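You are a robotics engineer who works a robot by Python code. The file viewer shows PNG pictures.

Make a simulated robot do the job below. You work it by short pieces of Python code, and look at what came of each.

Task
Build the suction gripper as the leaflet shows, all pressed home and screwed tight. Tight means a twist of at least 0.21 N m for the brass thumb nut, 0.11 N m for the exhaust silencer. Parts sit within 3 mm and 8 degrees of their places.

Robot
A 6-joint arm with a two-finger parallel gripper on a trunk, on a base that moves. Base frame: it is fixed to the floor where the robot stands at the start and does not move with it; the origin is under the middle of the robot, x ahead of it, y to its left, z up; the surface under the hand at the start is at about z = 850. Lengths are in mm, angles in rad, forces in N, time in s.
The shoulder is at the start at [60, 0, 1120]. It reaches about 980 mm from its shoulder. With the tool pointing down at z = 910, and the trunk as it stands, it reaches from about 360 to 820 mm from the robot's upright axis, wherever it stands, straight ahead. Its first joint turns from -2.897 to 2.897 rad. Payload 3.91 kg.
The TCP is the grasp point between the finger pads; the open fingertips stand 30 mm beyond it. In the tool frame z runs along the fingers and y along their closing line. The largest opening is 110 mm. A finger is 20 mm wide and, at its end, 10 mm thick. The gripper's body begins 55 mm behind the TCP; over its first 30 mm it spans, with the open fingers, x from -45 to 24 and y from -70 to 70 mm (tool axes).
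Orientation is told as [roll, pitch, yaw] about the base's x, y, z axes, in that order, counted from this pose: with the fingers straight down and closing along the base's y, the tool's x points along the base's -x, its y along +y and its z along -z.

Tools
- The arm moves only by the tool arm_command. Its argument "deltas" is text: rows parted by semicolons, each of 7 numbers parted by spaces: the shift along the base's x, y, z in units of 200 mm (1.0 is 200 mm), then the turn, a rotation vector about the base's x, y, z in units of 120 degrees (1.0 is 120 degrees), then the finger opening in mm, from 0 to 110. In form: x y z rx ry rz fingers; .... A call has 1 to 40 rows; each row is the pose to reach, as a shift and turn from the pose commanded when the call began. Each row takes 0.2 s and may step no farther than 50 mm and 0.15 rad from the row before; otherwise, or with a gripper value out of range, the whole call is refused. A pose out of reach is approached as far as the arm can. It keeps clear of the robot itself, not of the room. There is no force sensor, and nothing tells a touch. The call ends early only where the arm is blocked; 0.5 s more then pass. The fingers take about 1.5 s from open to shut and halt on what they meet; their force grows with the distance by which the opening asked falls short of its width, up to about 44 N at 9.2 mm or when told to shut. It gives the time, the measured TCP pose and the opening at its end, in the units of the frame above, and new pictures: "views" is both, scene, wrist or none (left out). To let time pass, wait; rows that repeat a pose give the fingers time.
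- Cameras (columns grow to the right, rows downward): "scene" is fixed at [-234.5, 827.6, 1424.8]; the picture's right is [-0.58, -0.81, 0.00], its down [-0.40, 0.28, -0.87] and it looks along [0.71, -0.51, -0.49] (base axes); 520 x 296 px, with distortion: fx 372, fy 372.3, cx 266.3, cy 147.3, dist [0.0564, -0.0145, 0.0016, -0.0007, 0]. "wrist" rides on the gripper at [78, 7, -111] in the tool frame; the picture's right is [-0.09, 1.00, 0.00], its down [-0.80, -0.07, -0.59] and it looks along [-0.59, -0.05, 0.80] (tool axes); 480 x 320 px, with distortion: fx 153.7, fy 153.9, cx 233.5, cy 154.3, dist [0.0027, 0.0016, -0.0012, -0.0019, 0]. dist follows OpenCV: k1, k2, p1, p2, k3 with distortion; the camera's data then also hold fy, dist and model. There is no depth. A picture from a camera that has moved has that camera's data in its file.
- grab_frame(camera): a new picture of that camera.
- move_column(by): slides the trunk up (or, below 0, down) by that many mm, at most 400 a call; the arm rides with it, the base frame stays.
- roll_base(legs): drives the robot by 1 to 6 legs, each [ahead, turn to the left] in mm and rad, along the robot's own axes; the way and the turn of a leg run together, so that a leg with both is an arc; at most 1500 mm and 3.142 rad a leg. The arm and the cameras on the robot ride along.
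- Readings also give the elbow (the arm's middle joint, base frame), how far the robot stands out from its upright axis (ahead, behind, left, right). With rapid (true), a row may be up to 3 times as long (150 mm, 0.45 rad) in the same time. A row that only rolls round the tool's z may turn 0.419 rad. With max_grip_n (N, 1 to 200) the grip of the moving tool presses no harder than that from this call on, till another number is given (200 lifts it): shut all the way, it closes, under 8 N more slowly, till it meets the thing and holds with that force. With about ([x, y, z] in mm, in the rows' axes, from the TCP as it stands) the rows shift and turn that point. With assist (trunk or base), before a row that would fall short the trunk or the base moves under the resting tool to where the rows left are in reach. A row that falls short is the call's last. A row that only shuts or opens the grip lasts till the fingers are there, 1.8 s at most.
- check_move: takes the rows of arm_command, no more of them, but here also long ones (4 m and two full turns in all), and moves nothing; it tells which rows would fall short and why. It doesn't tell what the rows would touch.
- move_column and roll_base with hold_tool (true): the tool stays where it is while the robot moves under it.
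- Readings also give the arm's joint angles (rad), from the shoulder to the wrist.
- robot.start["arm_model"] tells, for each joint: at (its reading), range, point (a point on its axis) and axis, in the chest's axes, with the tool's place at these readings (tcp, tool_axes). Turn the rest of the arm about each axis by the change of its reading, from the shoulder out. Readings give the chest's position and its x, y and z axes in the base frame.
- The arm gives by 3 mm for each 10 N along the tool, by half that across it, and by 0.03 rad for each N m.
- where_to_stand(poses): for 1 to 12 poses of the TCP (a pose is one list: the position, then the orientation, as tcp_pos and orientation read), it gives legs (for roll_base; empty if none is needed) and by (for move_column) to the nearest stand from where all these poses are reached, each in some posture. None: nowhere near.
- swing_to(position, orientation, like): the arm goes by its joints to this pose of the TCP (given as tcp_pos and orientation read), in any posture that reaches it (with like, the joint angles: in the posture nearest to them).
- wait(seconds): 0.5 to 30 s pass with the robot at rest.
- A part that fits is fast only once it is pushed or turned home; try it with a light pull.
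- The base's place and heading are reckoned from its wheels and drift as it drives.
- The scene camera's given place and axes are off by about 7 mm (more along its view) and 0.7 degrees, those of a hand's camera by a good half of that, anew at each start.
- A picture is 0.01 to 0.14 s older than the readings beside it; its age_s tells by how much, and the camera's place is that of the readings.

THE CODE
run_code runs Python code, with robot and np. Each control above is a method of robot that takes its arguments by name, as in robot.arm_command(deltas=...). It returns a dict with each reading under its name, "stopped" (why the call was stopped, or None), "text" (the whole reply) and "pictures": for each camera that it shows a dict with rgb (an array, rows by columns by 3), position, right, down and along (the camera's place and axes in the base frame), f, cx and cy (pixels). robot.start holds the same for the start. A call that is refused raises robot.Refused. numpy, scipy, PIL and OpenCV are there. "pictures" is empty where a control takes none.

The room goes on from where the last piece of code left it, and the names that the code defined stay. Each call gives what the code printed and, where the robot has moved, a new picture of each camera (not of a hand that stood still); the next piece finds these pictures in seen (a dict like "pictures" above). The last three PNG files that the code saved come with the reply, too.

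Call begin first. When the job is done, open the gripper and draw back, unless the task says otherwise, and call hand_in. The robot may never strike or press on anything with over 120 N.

Request:
begin()

```text
The code runs in /workdir/runs/start0.
t: 0.0
tcp_pos: [498.0, -37.4, 1183.5]
orientation: [0.0, 0.001, 0.001]
grip_width: 109.8
joint angles: [0.086, 0.127, 0.0, 1.883, 0.0, 1.131, -0.086]
elbow: [149.1, -8.1, 1511.0]
trunk travel left (down, up): [-545.0, 65.0]
robot x, y, heading: [-0.4, -5.1, 0.003]
stands out: [543.0, 260.0, 263.0, 263.0]
chest position: [-0.2, -0.1, 1121.4]
chest axes: [[1.0, 0.0, -0.0001], [0.0, 1.0, 0.0], [0.0001, 0.0, 1.0]]
at 0 s; pictures: scene, wrist
```

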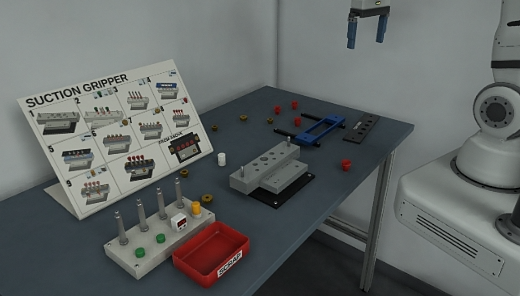

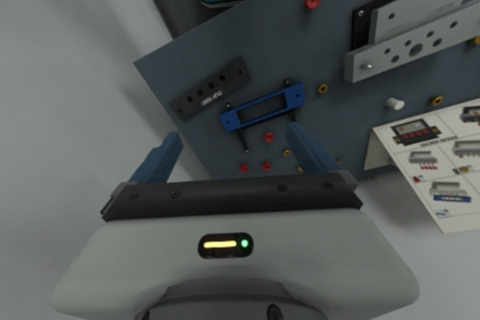

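```python
import cv2, numpy as np
from PIL import Image
print(robot.start.keys())
print(robot.start['arm_model'])
print(robot.start['text'])
P=robot.start['pictures']
for k,v in P.items():
    print(k,{a:b for a,b in v.items() if a!='rgb'})
def save(rgb,name,s=3,crop=None):
    if crop: rgb=rgb[crop[1]:crop[3],crop[0]:crop[2]]
    im=cv2.resize(rgb,None,fx=s,fy=s,interpolation=cv2.INTER_CUBIC)
    Image.fromarray(im).save(name)
save(P['scene']['rgb'],'s.png',3)
save(P['wrist']['rgb'],'w.png',3)
```

```text
dict_keys(['stopped', 'text', 't', 'tcp_pos', 'orientation', 'grip_width', 'joint angles', 'elbow', 'trunk travel left (down, up)', 'robot x, y, heading', 'stands out', 'chest position', 'chest axes', 'pictures', 'arm_model'])
{'at': [0.08622, 0.12741, 0.0, 1.88373, 0.0, 1.13045, -0.08604], 'range': [[-2.86234, 2.86234], [-1.46608, 2.05949], [0.0, 0.0], [0.03491, 2.56563], [-2.86234, 2.86234], [-2.00713, 2.00713], [-3.00197, 3.00197]], 'point': [[59.9, 0.0, -159.8], [59.9, 0.0, 0.2], [75.1, -1.3, 119.2], [147.9, -7.6, 392.1], [270.6, -18.2, 375.9], [497.4, -37.8, 268.6], [497.4, -37.8, 198.6]], 'axis': [[0.0001, 0.0, -1.0], [0.086, 0.9963, 0.0], [0.0, 0.0, 0.0], [0.086, 0.9963, 0.0], [0.9013, -0.0778, -0.4262], [0.086, 0.9963, 0.0], [0.0001, 0.0, -1.0]], 'slides': [False, False, False, False, False, False, False], 'tcp': [497.4, -37.8, 63.6], 'tool_axes': [[-1.0, 0.0, -0.0001], [0.0, 1.0, 0.0], [0.0001, 0.0, -1.0]]}
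t: 0.0
tcp_pos: [498.0, -37.4, 1183.5]
orientation: [0.0, 0.001, 0.001]
grip_width: 109.8
joint angles: [0.086, 0.127, 0.0, 1.883, 0.0, 1.131, -0.086]
elbow: [149.1, -8.1, 1511.0]
trunk travel left (down, up): [-545.0, 65.0]
robot x, y, heading: [-0.4, -5.1, 0.003]
stands out: [543.0, 260.0, 263.0, 263.0]
chest position: [-0.2, -0.1, 1121.4]
chest axes: [[1.0, 0.0, -0.0001], [0.0, 1.0, 0.0], [0.0001, 0.0, 1.0]]
scene {'position': array([-234.5,  827.6, 1424.8]), 'right': array([-0.5835, -0.8121,  0.    ]), 'down': array([-0.3957,  0.2844, -0.8732]), 'along': array([ 0.7091, -0.5096, -0.4873]), 'f': 372.0, 'cx': 266.3, 'cy': 147.3, 'fy': 372.3, 'dist': array([ 0.0564, -0.0145,  0.0016, -0.0007,  0.    ]), 'model': 'radial', 'age_s': 0.077}
wrist {'position': array([ 418.5,  -30.3, 1296.1]), 'right': array([ 0.0888,  0.996 , -0.0014]), 'down': array([ 0.8017, -0.0706,  0.5934]), 'along': array([ 0.591 , -0.0539, -0.8049]), 'f': 153.7, 'cx': 233.5, 'cy': 154.3, 'fy': 153.9, 'dist': array([ 0.0027,  0.0016, -0.0012, -0.0019,  0.    ]), 'model': 'radial', 'age_s': 0.072}
at 0 s; pictures: s.png, w.png
```

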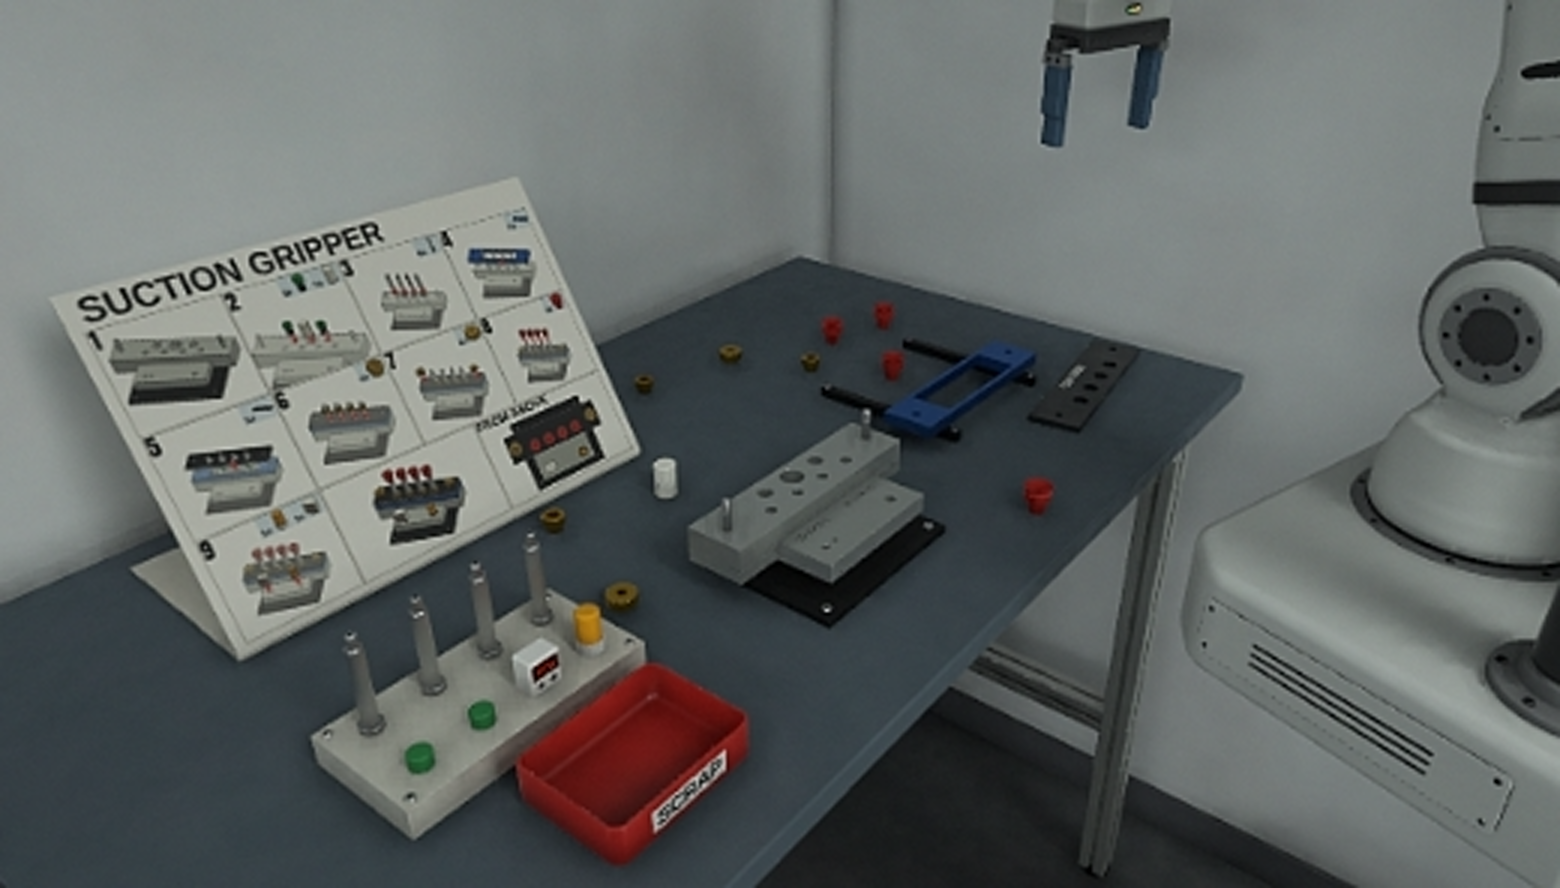

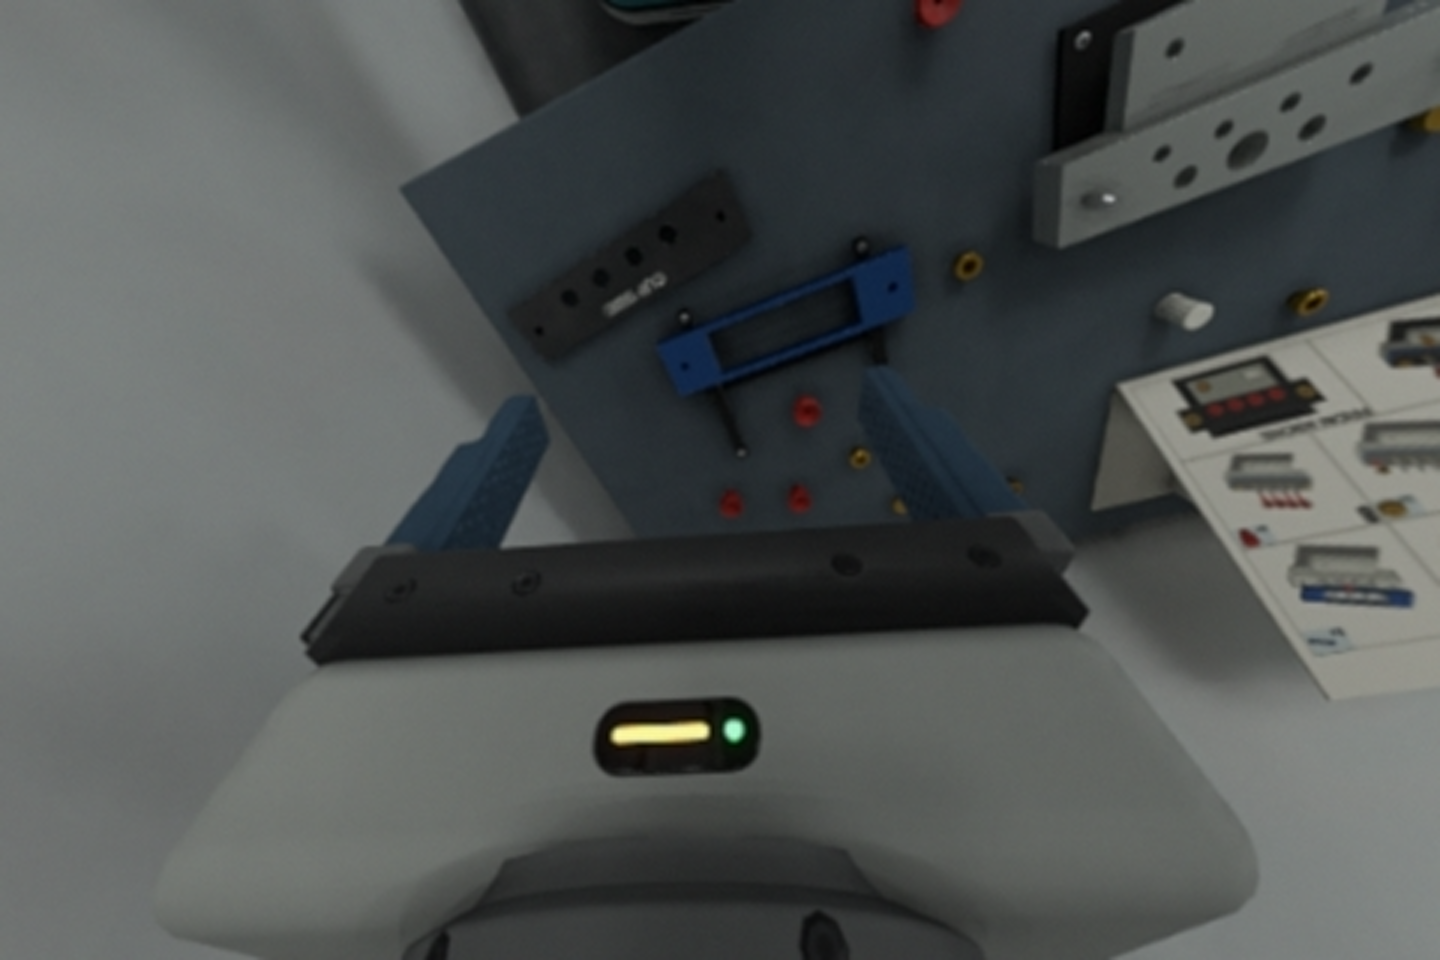

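```python
from scipy.spatial.transform import Rotation as Rot
import time
def K(c): return np.array([[c['f'],0,c['cx']],[0,c.get('fy',c['f']),c['cy']],[0,0,1.]])
def Rc(c):
    M=np.stack([c['right'],c['down'],c['along']],1).astype(float)
    U,_,Vt=np.linalg.svd(M); return U@Vt
def ray(c,u,v):
    p=cv2.undistortPoints(np.array([[[u,v]]],float),K(c),np.array(c['dist'],float))[0,0]
    d=Rc(c)@np.array([p[0],p[1],1.]); return d/np.linalg.norm(d)
def hit(c,u,v,z):
    d=ray(c,u,v); o=np.array(c['position'],float); return o+d*(z-o[2])/d[2]
def proj(c,X):
    X=np.atleast_2d(np.array(X,float)); Y=(X-np.array(c['position']))@Rc(c)
    p,_=cv2.projectPoints(Y.reshape(-1,1,3),np.zeros(3),np.zeros(3),K(c),np.array(c['dist'],float)); return p.reshape(-1,2)
def tri(obs):
    A=np.zeros((3,3));b=np.zeros(3)
    for c,u,v in obs:
        d=ray(c,u,v);M=np.eye(3)-np.outer(d,d);A+=M;b+=M@np.array(c['position'],float)
    X=np.linalg.solve(A,b)
    return X,[np.round(proj(c,X)[0]-[u,v],1).tolist() for c,u,v in obs]
np.set_printoptions(precision=2,suppress=True,linewidth=160)
S0=P['scene'];W0=P['wrist']
f=lambda x:(x+0.5)/3-0.5
for n,(u,v) in dict(tablecorner=(1243,375),tablecorner2=(800,257),tableedge=(740,885),leafL=(240,660),leafR=(640,455),leafback=(132,570),jigc=(830,625),jig2=(945,528),rack1=(413,838),rack2=(312,750),rack3=(645,660),scrap=(625,862),white=(665,495),cup1=(1038,510),cup2=(893,375),cup3=(833,340),cup4=(884,325),n1=(622,602),n2=(553,525),n3=(644,388),n4=(730,358),n5=(810,367),black=(1080,430),black2=(1140,350)).items():
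    print(n,hit(S0,f(u),f(v),850))
print(tri([(S0,f(1243),f(375)),(W0,f(402),f(188))]))
print(tri([(S0,f(866),f(412)),(W0,f(1108),f(199))]))
print(tri([(S0,f(640),f(455)),(W0,f(1118),f(385))]))
print(tri([(S0,f(517),f(178)),(W0,f(1330),f(697))]))
```

```text
tablecorner [ 431.23 -292.84  850.  ]
tablecorner2 [1067.56 -108.26  850.  ]
tableedge [170.97 581.51 850.  ]
leafL [575.55 779.77 850.  ]
leafR [677.76 375.93 850.  ]
leafback [756.75 826.18 850.  ]
jigc [340.01 384.48 850.  ]
jig2 [391.71 211.62 850.  ]
rack1 [325.11 731.   850.  ]
rack2 [443.46 761.62 850.  ]
rack3 [390.14 527.81 850.  ]
scrap [227.85 630.6  850.  ]
white [594.16 393.97 850.  ]
cup1 [363.4  118.77 850.  ]
cup2 [671.62  40.52 850.  ]
cup3 [794.39  36.66 850.  ]
cup4 [793.82 -46.27 850.  ]
n1 [466.72 507.68 850.  ]
n2 [608.94 504.57 850.  ]
n3 [813.13 296.98 850.  ]
n4 [824.77 171.69 850.  ]
n5 [746.96 107.37 850.  ]
black [449.34 -35.01 850.  ]
black2 [ 548.16 -252.38  850.  ]
(array([ 436.3 , -288.78,  847.97]), [[-2.1, 0.3], [-3.0, -2.1]])
(array([483.21, 236.73, 941.02]), [[-0.3, -0.2], [-0.3, -0.5]])
(array([673.08, 380.98, 857.45]), [[-0.9, -1.0], [-0.8, -1.1]])
(array([ 813.4 ,  417.12, 1115.38]), [[-0.1, -0.3], [-0.4, -0.5]])
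at 0 s; pictures: none, as the robot has not moved
```

```python
R0=np.diag([-1.,1,-1])
def Rof(o): return Rot.from_euler('xyz',o).as_matrix()@R0
def oof(R): return Rot.from_matrix(R@R0.T).as_euler('xyz')
def RY(yaw,pitch=0,roll=0): return Rof(np.radians([roll,pitch,yaw]))
class St: pass
st=St(); st.p=np.array(robot.start['tcp_pos'],float); st.R=RY(0); st.g=110; st.last=robot.start
LOG=[]
def rows_for(wps,step=45,astep=0.13,p0=None,Rs=None,g0=None):
    p0=st.p if p0 is None else p0; Rs=st.R if Rs is None else Rs
    rows=[];p=p0.copy();R=Rs.copy();g=st.g if g0 is None else g0
    for w in wps:
        p1=p if w[0] is None else np.array(w[0],float); R1=R if w[1] is None else w[1]; g1=g if (len(w)<3 or w[2] is None) else w[2]
        rv=Rot.from_matrix(R1@R.T).as_rotvec()
        n=int(max(1,np.ceil(np.linalg.norm(p1-p)/step-1e-9),np.ceil(np.linalg.norm(rv)/astep-1e-9)))
        for i in range(1,n+1):
            rows.append((p+(p1-p)*i/n,Rot.from_rotvec(rv*i/n).as_matrix()@R,g1))
        p,R,g=p1,R1,g1
    return rows
def txt(rows):
    out=[]
    for p,R,g in rows:
        d=(p-st.p)/200; r=Rot.from_matrix(R@st.R.T).as_rotvec()/np.radians(120)
        out.append(' '.join('%.6f'%x for x in list(d)+list(r))+' %.2f'%g)
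    return '; '.join(out)
def show(r,tag=''):
    print(tag,'t',r['t'],'p',r['tcp_pos'],'err',np.array(r['tcp_pos'])-st.p,'o',np.degrees(r['orientation']),'g',r['grip_width'],'STOP '+str(r['stopped']) if r['stopped'] else '')
def run(rows,views='none',quiet=False,**kw):
    r=None
    while rows:
        ch=rows[:40];rows=rows[40:]
        # keep turn from the call's start below 170 deg
        for i,(p,R,g) in enumerate(ch):
            if Rot.from_matrix(R@st.R.T).magnitude()>2.9:
                rows=ch[i:]+rows; ch=ch[:i]; break
        r=robot.arm_command(deltas=txt(ch),views=views if not rows else 'none',**kw)
        st.p,st.R,st.g=ch[-1][0].copy(),ch[-1][1].copy(),ch[-1][2]; st.last=r
        LOG.append((st.p.copy(),st.R.copy(),{k:v for k,v in r.items() if k!='pictures'}))
        if r['stopped']:
            print('STOPPED',r['text']); st.p=np.array(r['tcp_pos'],float); st.R=Rof(r['orientation']); raise RuntimeError('stopped')
    if not quiet: show(r)
    return r
def go(p=None,R=None,g=None,step=45,astep=0.13,**kw):
    return run(rows_for([(p,R,g)],step,astep),**kw)
def chk(wps):
    rows=[(np.array(w[0],float),w[1],st.g) for w in wps]
    r=robot.check_move(deltas=txt(rows)); print(r['text']); return r
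print(hit(S0,400,178,788),hit(S0,433,157,788))
chk([([550,250,1150],RY(17))])
chk([([825,172,880],RY(17))])
poses=[[825,172,880,0,0,.3],[813,297,880,0,0,.3],[794,-46,880,0,0,.3],[420,730,1000,0,0,.3],[500,-140,880,0,0,.3],[363,119,880,0,0,.3],[420,320,1050,0,0,.3]]
print(robot.where_to_stand(poses=poses)['text'])
```

```text
[299.55 -57.26 788.  ] [ 315.45 -250.54  788.  ]
every row is in reach
would fall short: row 1 (row 1: the arm is stretched; short by 14.0 mm and 0.0 rad; no clear posture reaches the last pose from here; it does with the base 100.0 mm ahead and 0.0 to the left; it does with the tool turned by [0.157, -0.506, 0.0] rad about the base axes; with assist the robot looks for a place from which the rows are in reach)
legs: [[0.0, 0.927], [375.0, 0.0], [0.0, 0.12]]
by: -200.0
at 0 s; pictures: scene, wrist
```

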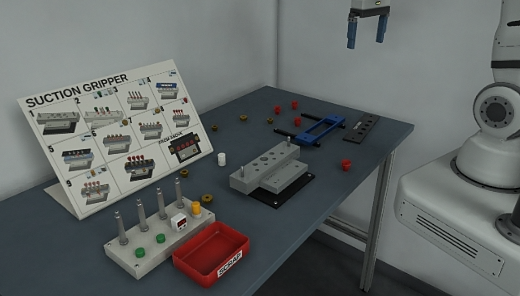

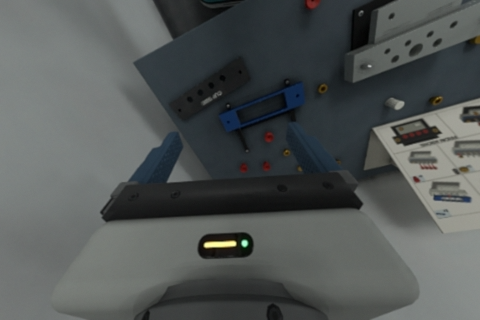

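```python
PICS={}
def snap(name,cam='wrist',n=1):
    cs=[]
    for i in range(n):
        r=robot.grab_frame(camera=cam); cs.append(r['pictures'][cam])
    c=dict(cs[-1]); c['rgb']=np.clip(np.mean([x['rgb'].astype(float) for x in cs],0)+.5,0,255).astype(np.uint8)
    c['cmd']=(st.p.copy(),st.R.copy()); c['meas']=(np.array(st.last['tcp_pos'],float),Rof(st.last['orientation'])); c['g']=st.last['grip_width']
    PICS[name]=c; return c
go([520,300,1170],RY(17,-10))
c=snap('a1'); save(c['rgb'],'w.png',3)
print({a:b for a,b in c.items() if a!='rgb'})
print((c['position']-st.p)@st.R, (c['position']-c['meas'][0])@c['meas'][1])
print(st.last['text'])
```

```text
t 2.2 p [518.3, 299.0, 1167.2] err [-1.7 -1.  -2.8] o [ 0.06 -9.74 16.9 ] g 109.8 
{'position': array([ 424.5,  276.7, 1265.7]), 'right': array([-0.21,  0.98,  0.01]), 'down': array([0.68, 0.13, 0.72]), 'along': array([ 0.7 ,  0.16, -0.69]), 'f': 153.7, 'cx': 233.5, 'cy': 154.3, 'fy': 153.9, 'dist': array([ 0.,  0., -0., -0.,  0.]), 'model': 'radial', 'age_s': 0.068, 'cmd': (array([ 520.,  300., 1170.]), array([[-0.94, -0.29,  0.17],
       [-0.29,  0.96,  0.05],
       [-0.17, -0.  , -0.98]])), 'meas': (array([ 518.3,  299. , 1167.2]), array([[-0.94, -0.29,  0.16],
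       [-0.29,  0.96,  0.05],
       [-0.17,  0.  , -0.99]])), 'g': 109.8}
[  80.03    5.64 -111.29] [  78.18    6.05 -113.35]
t: 2.2
tcp_pos: [518.3, 299.0, 1167.2]
orientation: [0.001, -0.17, 0.295]
grip_width: 109.8
joint angles: [-0.597, 0.316, 0.0, 1.681, -0.061, 0.981, 0.332]
elbow: [193.3, 90.7, 1487.0]
joints allow a turn about the tool's z of: [2.618, -3.316]
trunk travel left (down, up): [-545.0, 65.0]
robot x, y, heading: [-0.4, -5.1, 0.003]
stands out: [555.0, 260.0, 368.0, 263.0]
chest position: [-0.3, -0.2, 1121.4]
chest axes: [[1.0, 0.0, 0.0], [0.0, 1.0, 0.0001], [0.0, -0.0001, 1.0]]
at 2 s; pictures: scene, wrist, w.png
```

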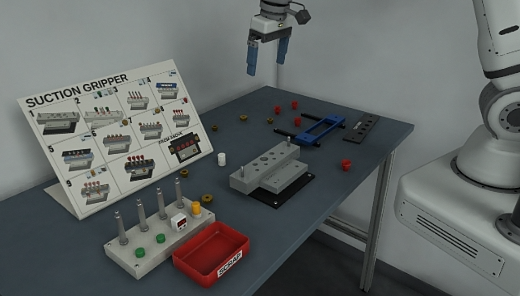

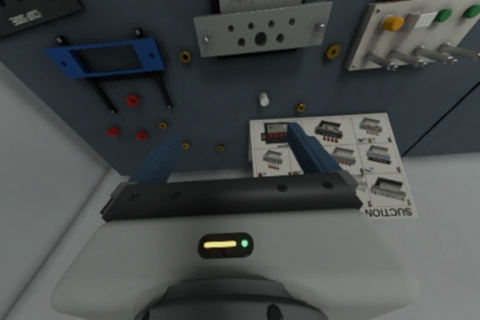

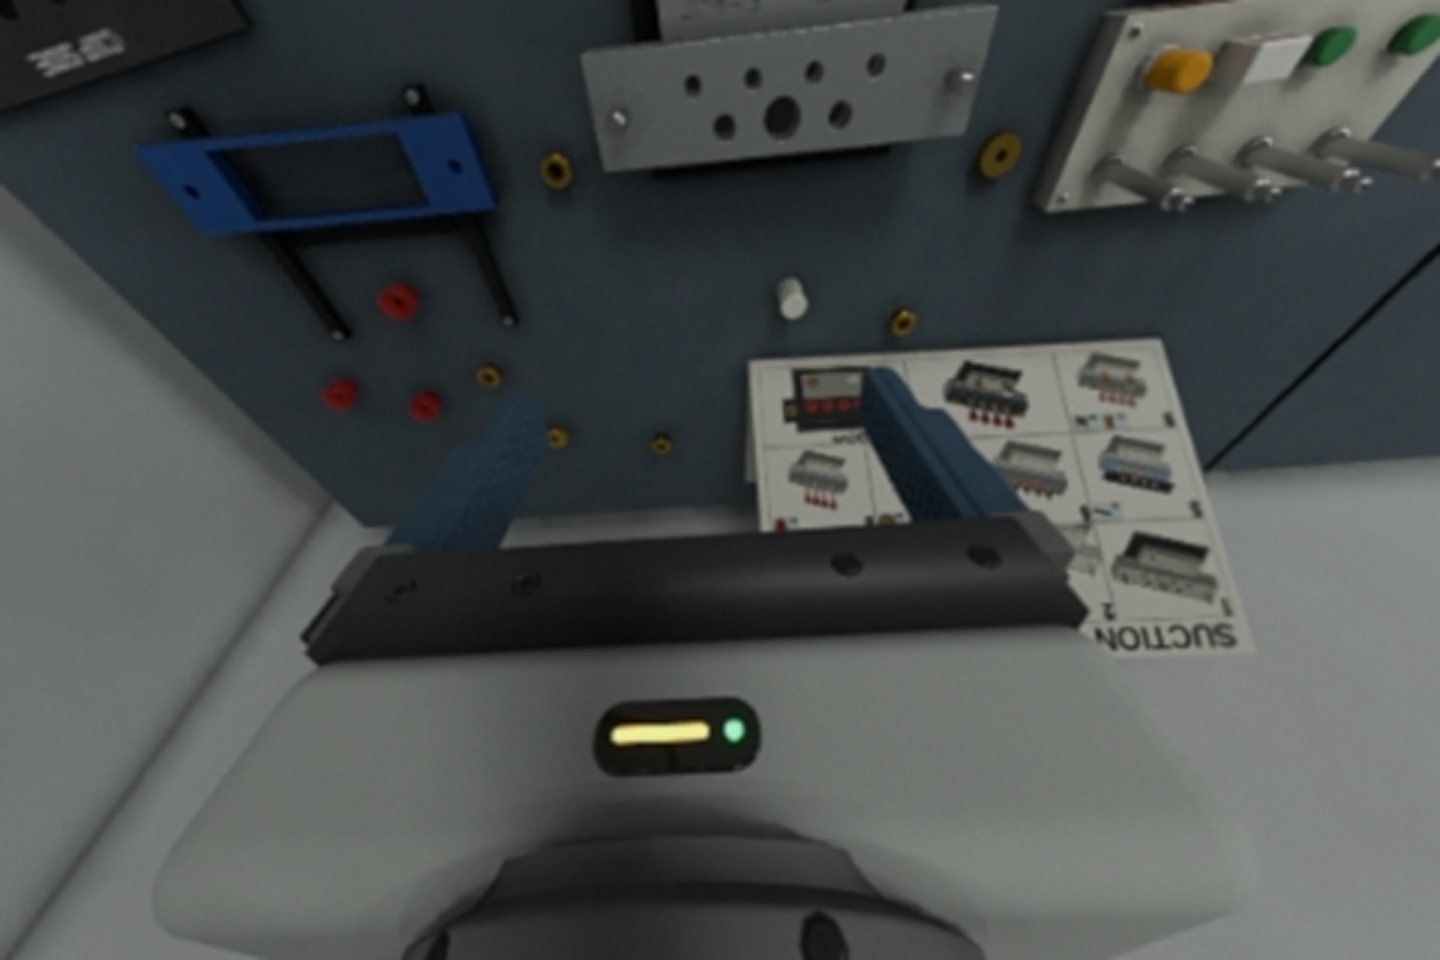

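```python
A1=PICS['a1']
BR,e=tri([(S0,f(640),f(455)),(W0,f(1118),f(385)),(A1,f(749),f(360))]);print(BR,e)
BL,e=tri([(S0,f(240),f(660)),(A1,f(1160),f(339))]);print(BL,e)
TL,e=tri([(S0,f(50),f(298)),(A1,f(1254),f(652))]);print(TL,e)
TR,e=tri([(S0,f(517),f(178)),(W0,f(1330),f(697))]);print(TR,e)
ex=(BR-BL+TR-TL);ex/=np.linalg.norm(ex); ey=(TL-BL+TR-BR); ey-=ex*(ey@ex); ey/=np.linalg.norm(ey); nl=np.cross(ex,ey)
LC=(BR+BL+TL+TR)/4; print(ex,ey,nl,LC,np.linalg.norm(BR-BL),np.linalg.norm(TL-BL))
for n,(a,b) in dict(stem1=((532,535),(1178,203)),stem2=((476,565),(1262,190)),stem3=((416,598),(1352,180)),stud1=((866,412),(620,118)),stud2=((727,500),(966,77)),white=((665,463),(793,305))).items():
    print(n,tri([(S0,f(a[0]),f(a[1])),(A1,f(b[0]),f(b[1]))]))
```

```text
[674.22 382.82 858.05] [[-1.6, -1.2], [-0.2, -0.8], [-0.8, -1.0]]
[568.11 781.87 859.33] [[-1.2, -1.1], [-0.4, -1.1]]
[ 710.31  817.31 1115.31] [[-0.3, -0.6], [-0.3, -0.5]]
[ 813.4   417.12 1115.38] [[-0.1, -0.3], [-0.4, -0.5]]
[ 0.25 -0.97 -0.  ] [0.48 0.12 0.87] [-0.84 -0.22  0.49] [691.51 599.78 987.02] 412.91359006616506 294.9637264484693
stem1 (array([453.17, 583.97, 957.27]), [[-1.2, -0.9], [-0.6, -1.8]])
stem2 (array([438.95, 631.1 , 956.25]), [[-0.4, -0.3], [-0.2, -0.6]])
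stem3 (array([424.71, 678.64, 956.54]), [[-0.3, -0.2], [-0.1, -0.4]])
stud1 (array([481.96, 243.39, 943.4 ]), [[-1.9, -0.2], [-2.2, -3.2]])
stud2 (array([427.59, 427.58, 942.29]), [[-0.9, -0.3], [-0.5, -1.6]])
white (array([592.61, 396.39, 890.03]), [[-1.3, -0.7], [-0.7, -1.5]])
at 2 s; pictures: none, as the robot has not moved
```

```python
def leafpose(a,b,d=70,pitch=-60):
    R=RY(14.5,pitch)
    # camera foot at (a,b); TCP d from plane
    off=R@np.array([78,7,-111.])
    p=LC+ex*a+ey*b+nl*d-(off-nl*(off@nl))
    return p,R
def rectify(c,O,e1,e2,x0,x1,y0,y1,s=4):
    xs=np.arange(x0,x1,1/s);ys=np.arange(y1,y0,-1/s)
    X,Y=np.meshgrid(xs,ys);Pn=O+X[...,None]*e1+Y[...,None]*e2
    uv=fproj(c,Pn.reshape(-1,3)).reshape(X.shape+(2,)).astype(np.float32)
    return cv2.remap(c['rgb'],uv[...,0],uv[...,1],cv2.INTER_CUBIC)
def fproj(c,X):
    Y=(np.atleast_2d(X)-np.array(c['position']))@Rc(c); z=np.maximum(Y[:,2],1e-3); x=Y[:,0]/z;y=Y[:,1]/z
    k1,k2,p1,p2,k3=c['dist'];r2=np.minimum(x*x+y*y,9);q=1+k1*r2+k2*r2*r2
    return np.stack([c['f']*(x*q+2*p1*x*y+p2*(r2+2*x*x))+c['cx'],c['fy']*(y*q+p1*(r2+2*y*y)+2*p2*x*y)+c['cy']],1)
for a,b in [(100,40),(-100,40),(100,-40),(-100,-40)]:
    p,R=leafpose(a,b);print(p,p+R@[78,7,-111]);chk([(p,R)])
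p,R=leafpose(100,40)
go(p+nl*60,R); go(p)
c=snap('L1',n=4); save(c['rgb'],'w.png',3)
Image.fromarray(rectify(c,LC,ex,ey,-20,215,10,150,6)).save('r.png')
```

```text
[ 715.41  494.83 1123.1 ] [ 582.83  467.78 1111.05]
every row is in reach
[ 664.77  688.32 1123.39] [ 532.19  661.26 1111.34]
would fall short: row 1 (row 1: the arm is stretched; short by 12.0 mm and 0.017 rad; no clear posture reaches the last pose from here; it does with the base 200.0 mm ahead and 0.0 to the left; with assist the robot looks for a place from which the rows are in reach)
[ 677.33  484.97 1053.44] [ 544.75  457.92 1041.39]
every row is in reach
[ 626.69  678.45 1053.73] [ 494.11  651.4  1041.68]
every row is in reach
 t 4.2 p [666.0, 481.4, 1153.0] err [ 1.12 -0.16  0.4 ] o [ -0.17 -59.93  14.67] g 109.8 
 t 5.1 p [714.9, 495.8, 1121.8] err [-0.51  0.97 -1.3 ] o [ -0.06 -59.82  14.61] g 109.8
at 5 s; pictures: scene, wrist, w.png, r.png
```

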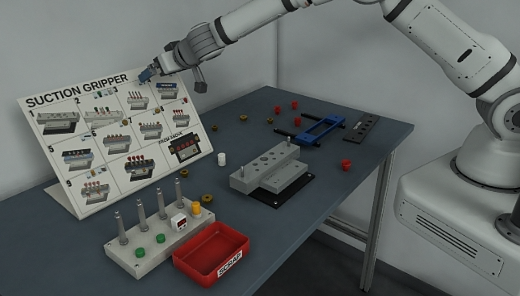

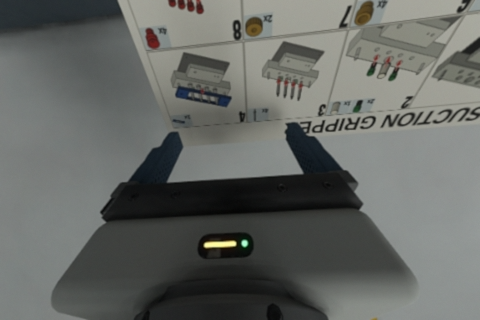

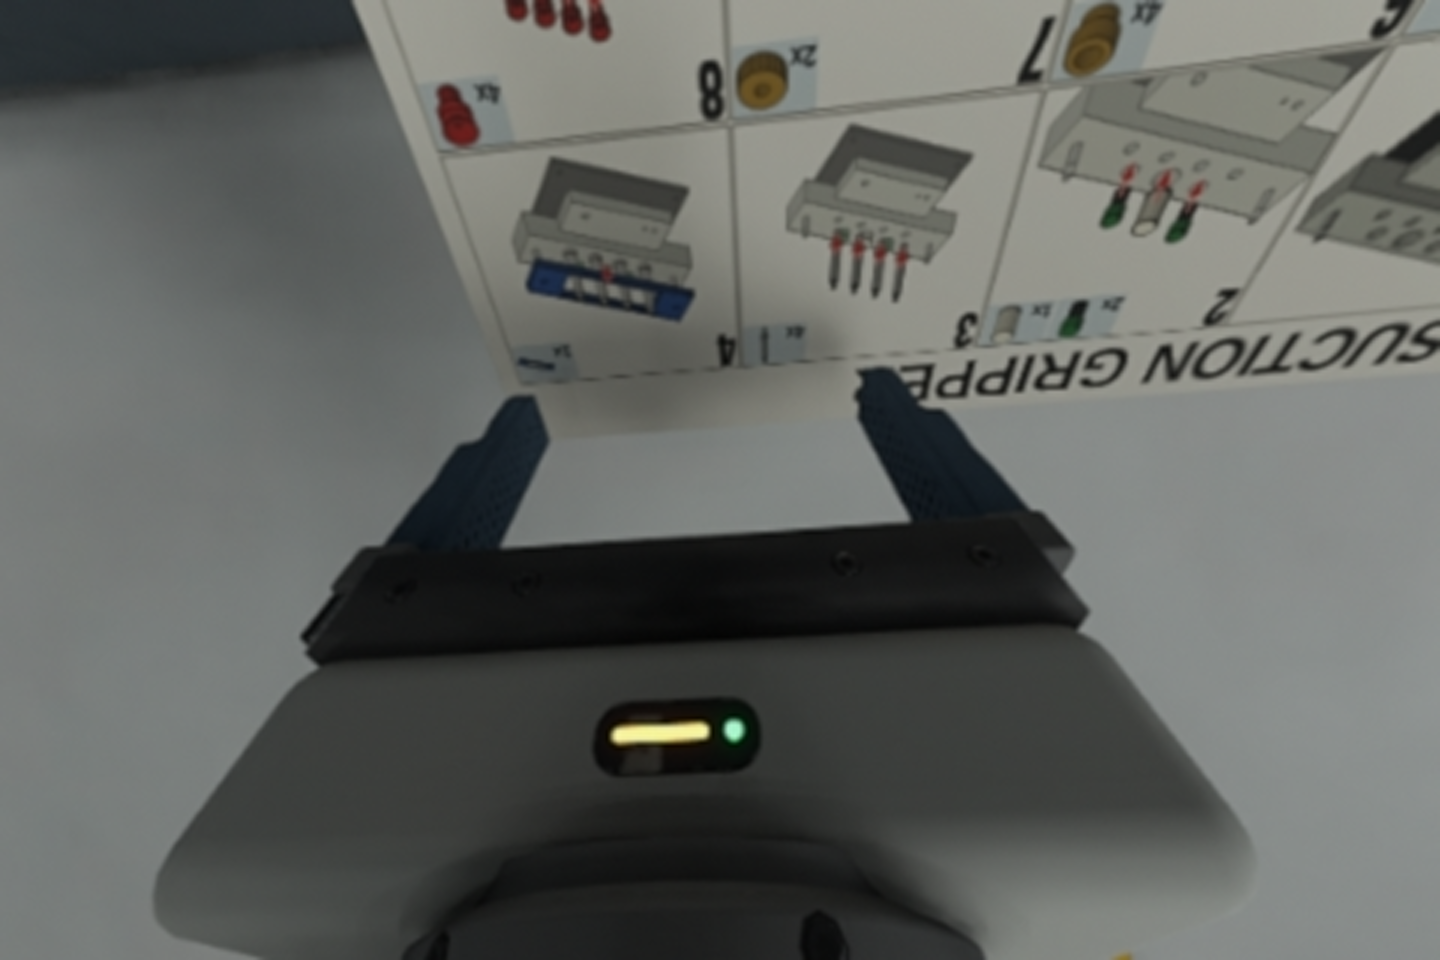

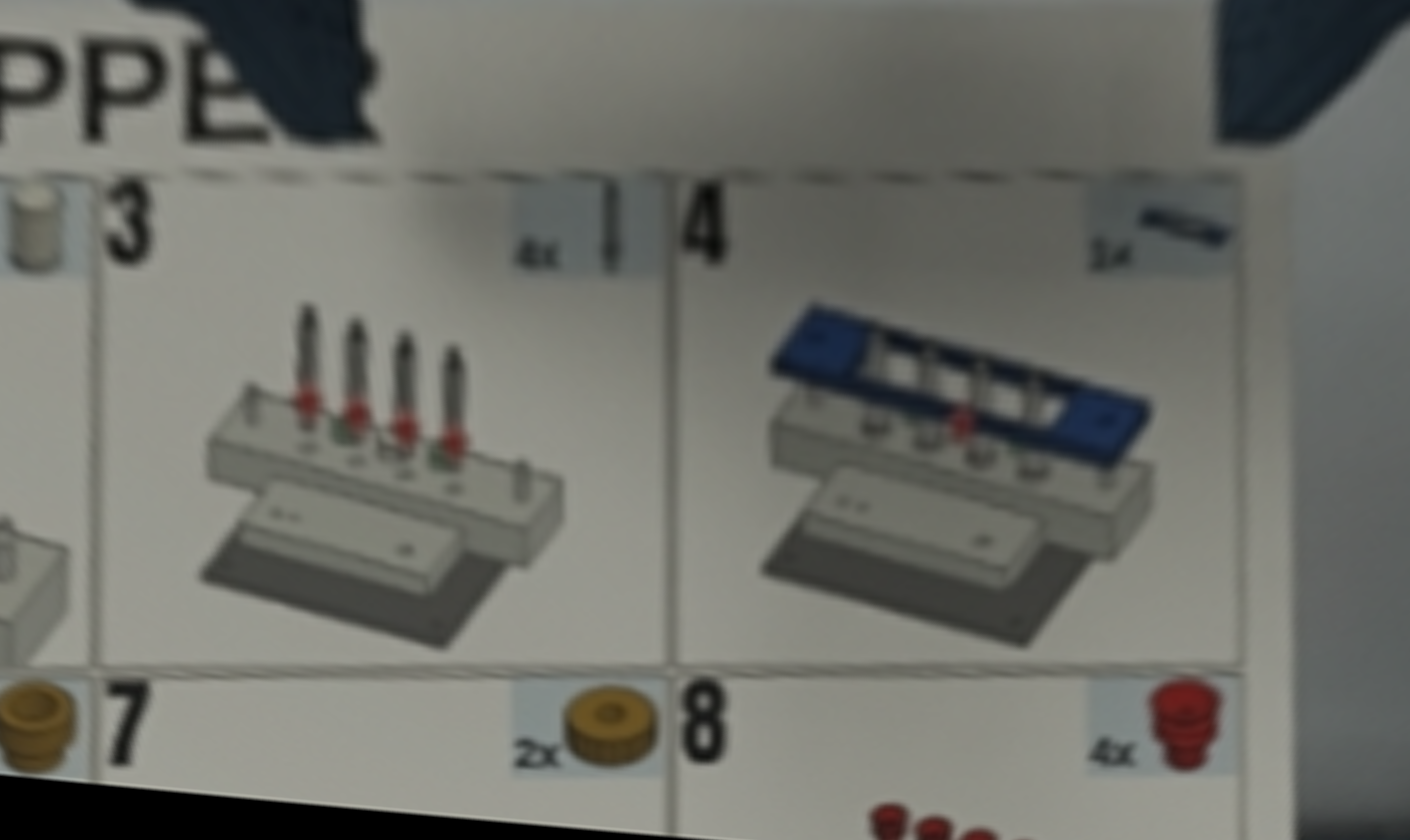

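```python
def enh(im):
    im=im.astype(float); lo=np.percentile(im,0.5); hi=np.percentile(im,99); 
    return np.clip((im-lo*.6)/(hi-lo*.6)*255,0,255).astype(np.uint8)
def put(im,n): Image.fromarray(im).save(n)
p,R=leafpose(-60,45,d=65); go(p,R)
c=snap('L2',n=4); put(enh(rectify(c,LC,ex,ey,-215,25,10,135,6)),'r1.png')
p,R=leafpose(-90,-35,d=62); go(p,R)
c=snap('L3',n=4); put(enh(rectify(c,LC,ex,ey,-215,25,-70,55,6)),'r2.png')
p,R=leafpose(100,-35,d=62); go(p,R)
c=snap('L4',n=4); put(enh(rectify(c,LC,ex,ey,-25,215,-70,55,6)),'r3.png')
```

```text
t 6.4 p [682.1, 649.6, 1124.3] err [ 0.61 -1.74 -0.93] o [  0.17 -59.87  14.44] g 109.8 
 t 7.3 p [638.6, 669.9, 1053.6] err [ 0.26 -1.27 -0.54] o [  0.17 -60.1   14.44] g 109.8 
 t 8.7 p [685.6, 486.7, 1055.4] err [-0.85 -0.66  1.54] o [  0.17 -59.99  14.55] g 109.8
at 9 s; pictures: scene, wrist, r1.png, r2.png, r3.png
```

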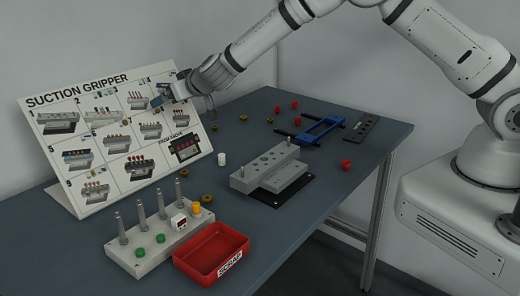

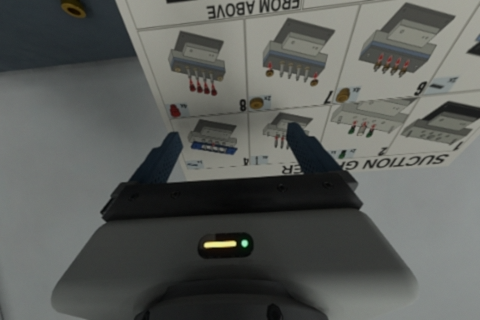

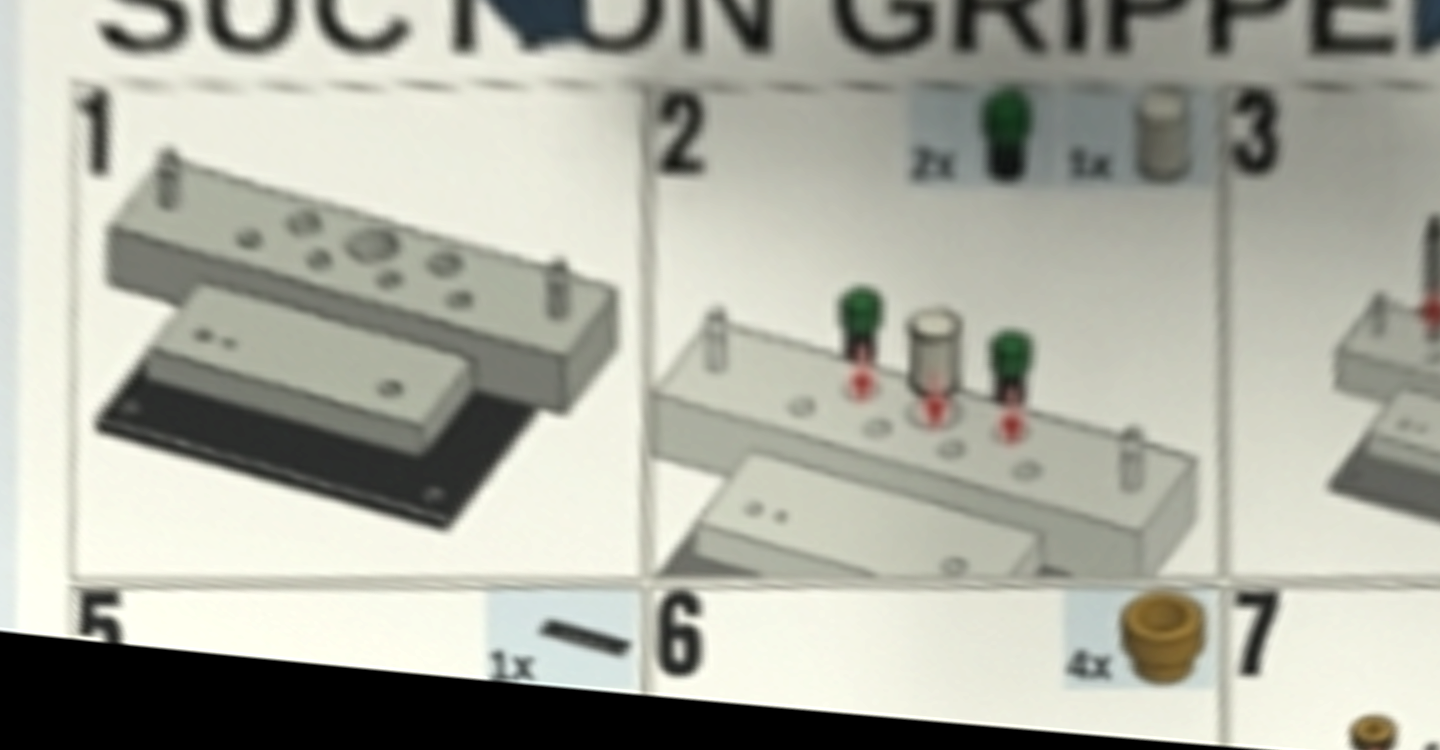

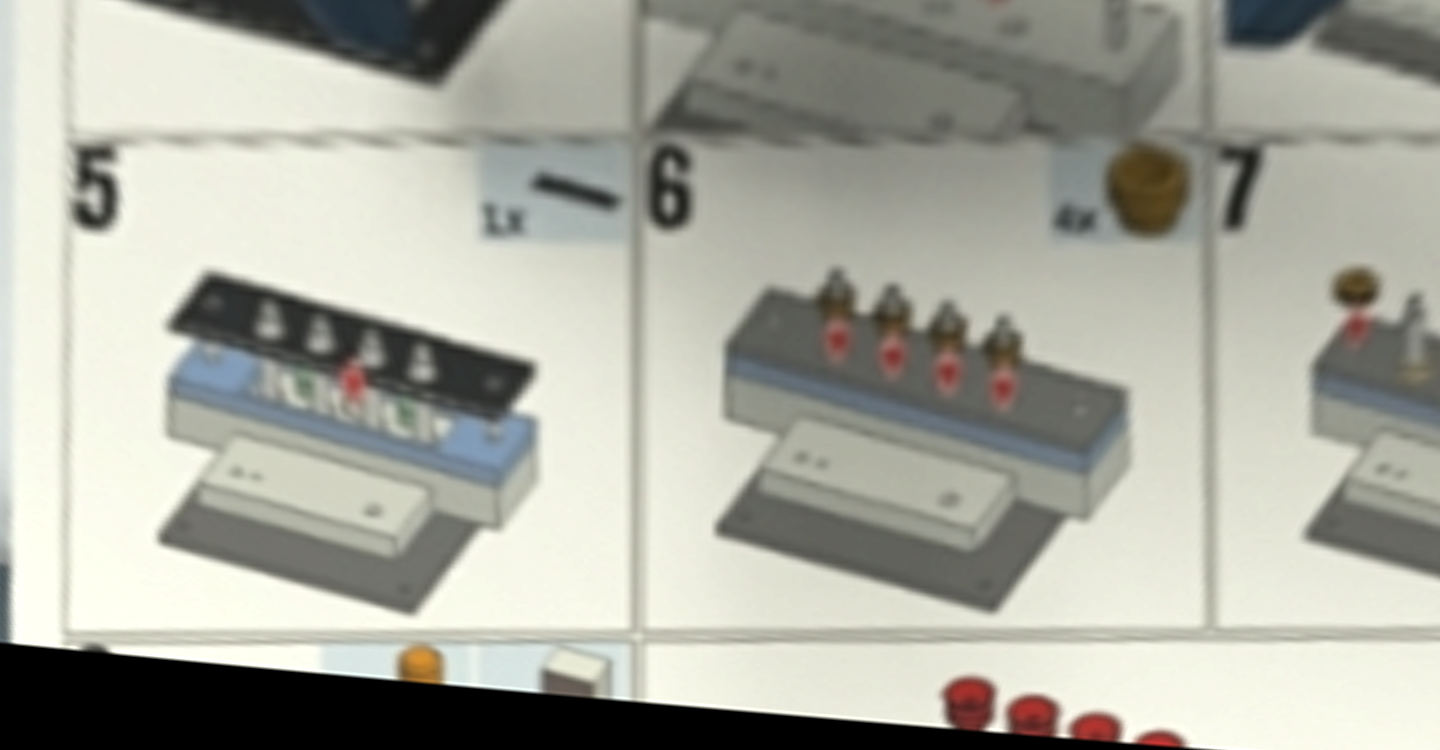

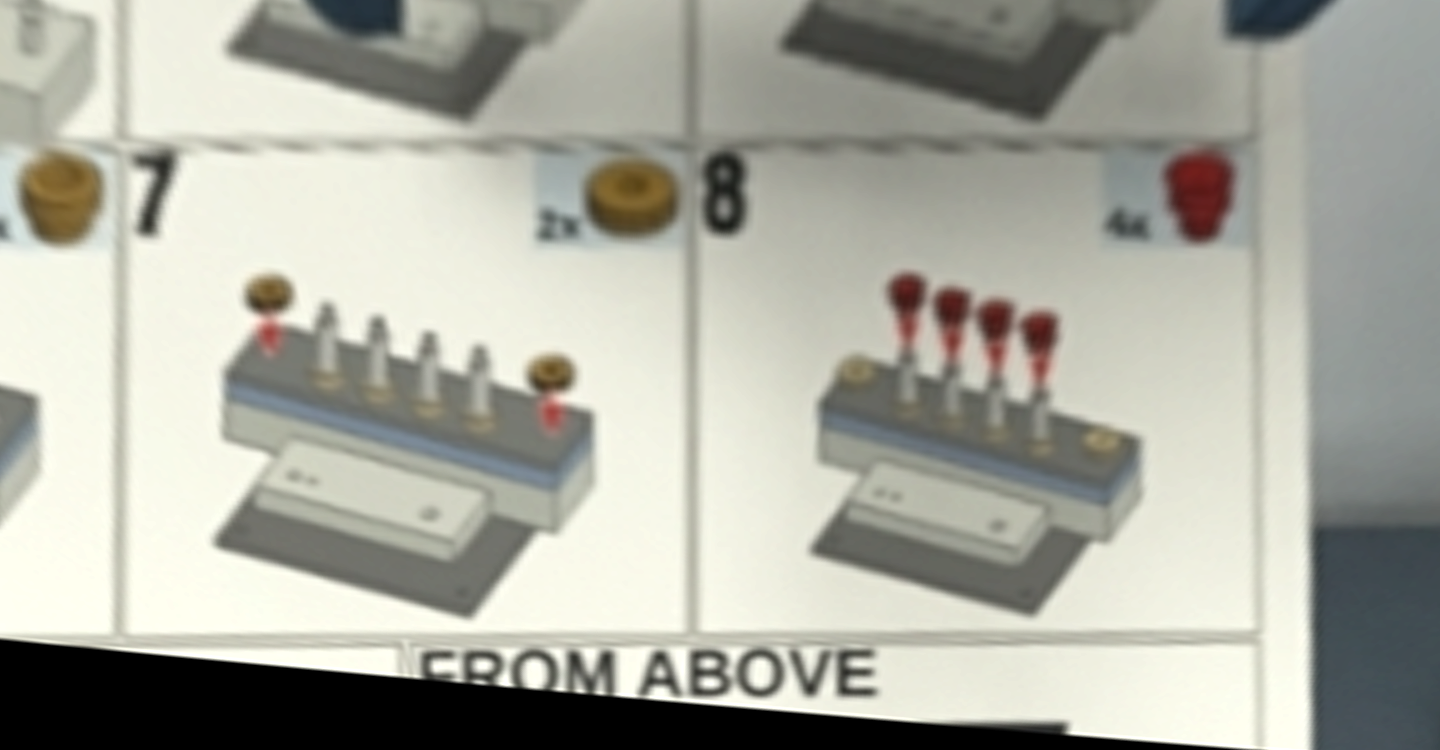

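```python
R=RY(14.5,-38)
def lp(a,b,d): return LC+ex*a+ey*b+nl*d
go(lp(110,0,90),R); go(lp(120,-48,58))
c=snap('L5',n=4); put(enh(rectify(c,LC,ex,ey,40,215,-155,-40,8)),'r1.png'); print(c['position'])
go(lp(0,-45,58))
c=snap('L6',n=4); put(enh(rectify(c,LC,ex,ey,-90,85,-155,-40,8)),'r2.png'); print(c['position'])
chk([(lp(-110,-40,58),R)])
go(lp(-100,-40,58))
c=snap('L7',n=4); put(enh(rectify(c,LC,ex,ey,-215,-40,-155,-40,8)),'r3.png'); print(c['position'])
```

```text
t 9.9 p [642.3, 473.1, 1031.3] err [-1.27 -0.36  0.19] o [ -0.06 -37.99  14.61] g 109.8 
 t 11.4 p [649.6, 464.8, 975.1] err [-0.6  -0.15  1.54] o [ -0.06 -37.99  14.61] g 109.8 
[ 521.1  437.8 1014.9]
 t 12.5 p [620.6, 583.2, 975.9] err [-0.64  1.8  -0.45] o [ -0.17 -37.87  14.55] g 109.8 
[ 492.2  555.9 1017.3]
would fall short: row 1 (row 1: the arm is stretched; short by 4.0 mm and 0.0 rad; no clear posture reaches the last pose from here; it does with the base 200.0 mm ahead and 0.0 to the left; it does with the tool turned by [0.367, -0.279, 0.227] rad about the base axes; with assist the robot looks for a place from which the rows are in reach)
 t 13.5 p [599.1, 677.2, 982.1] err [ 0.8  -1.56  1.25] o [ -0.11 -37.87  14.55] g 109.8 
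[ 471.1  652.5 1022.4]
at 13 s; pictures: scene, wrist, r1.png, r2.png, r3.png
```

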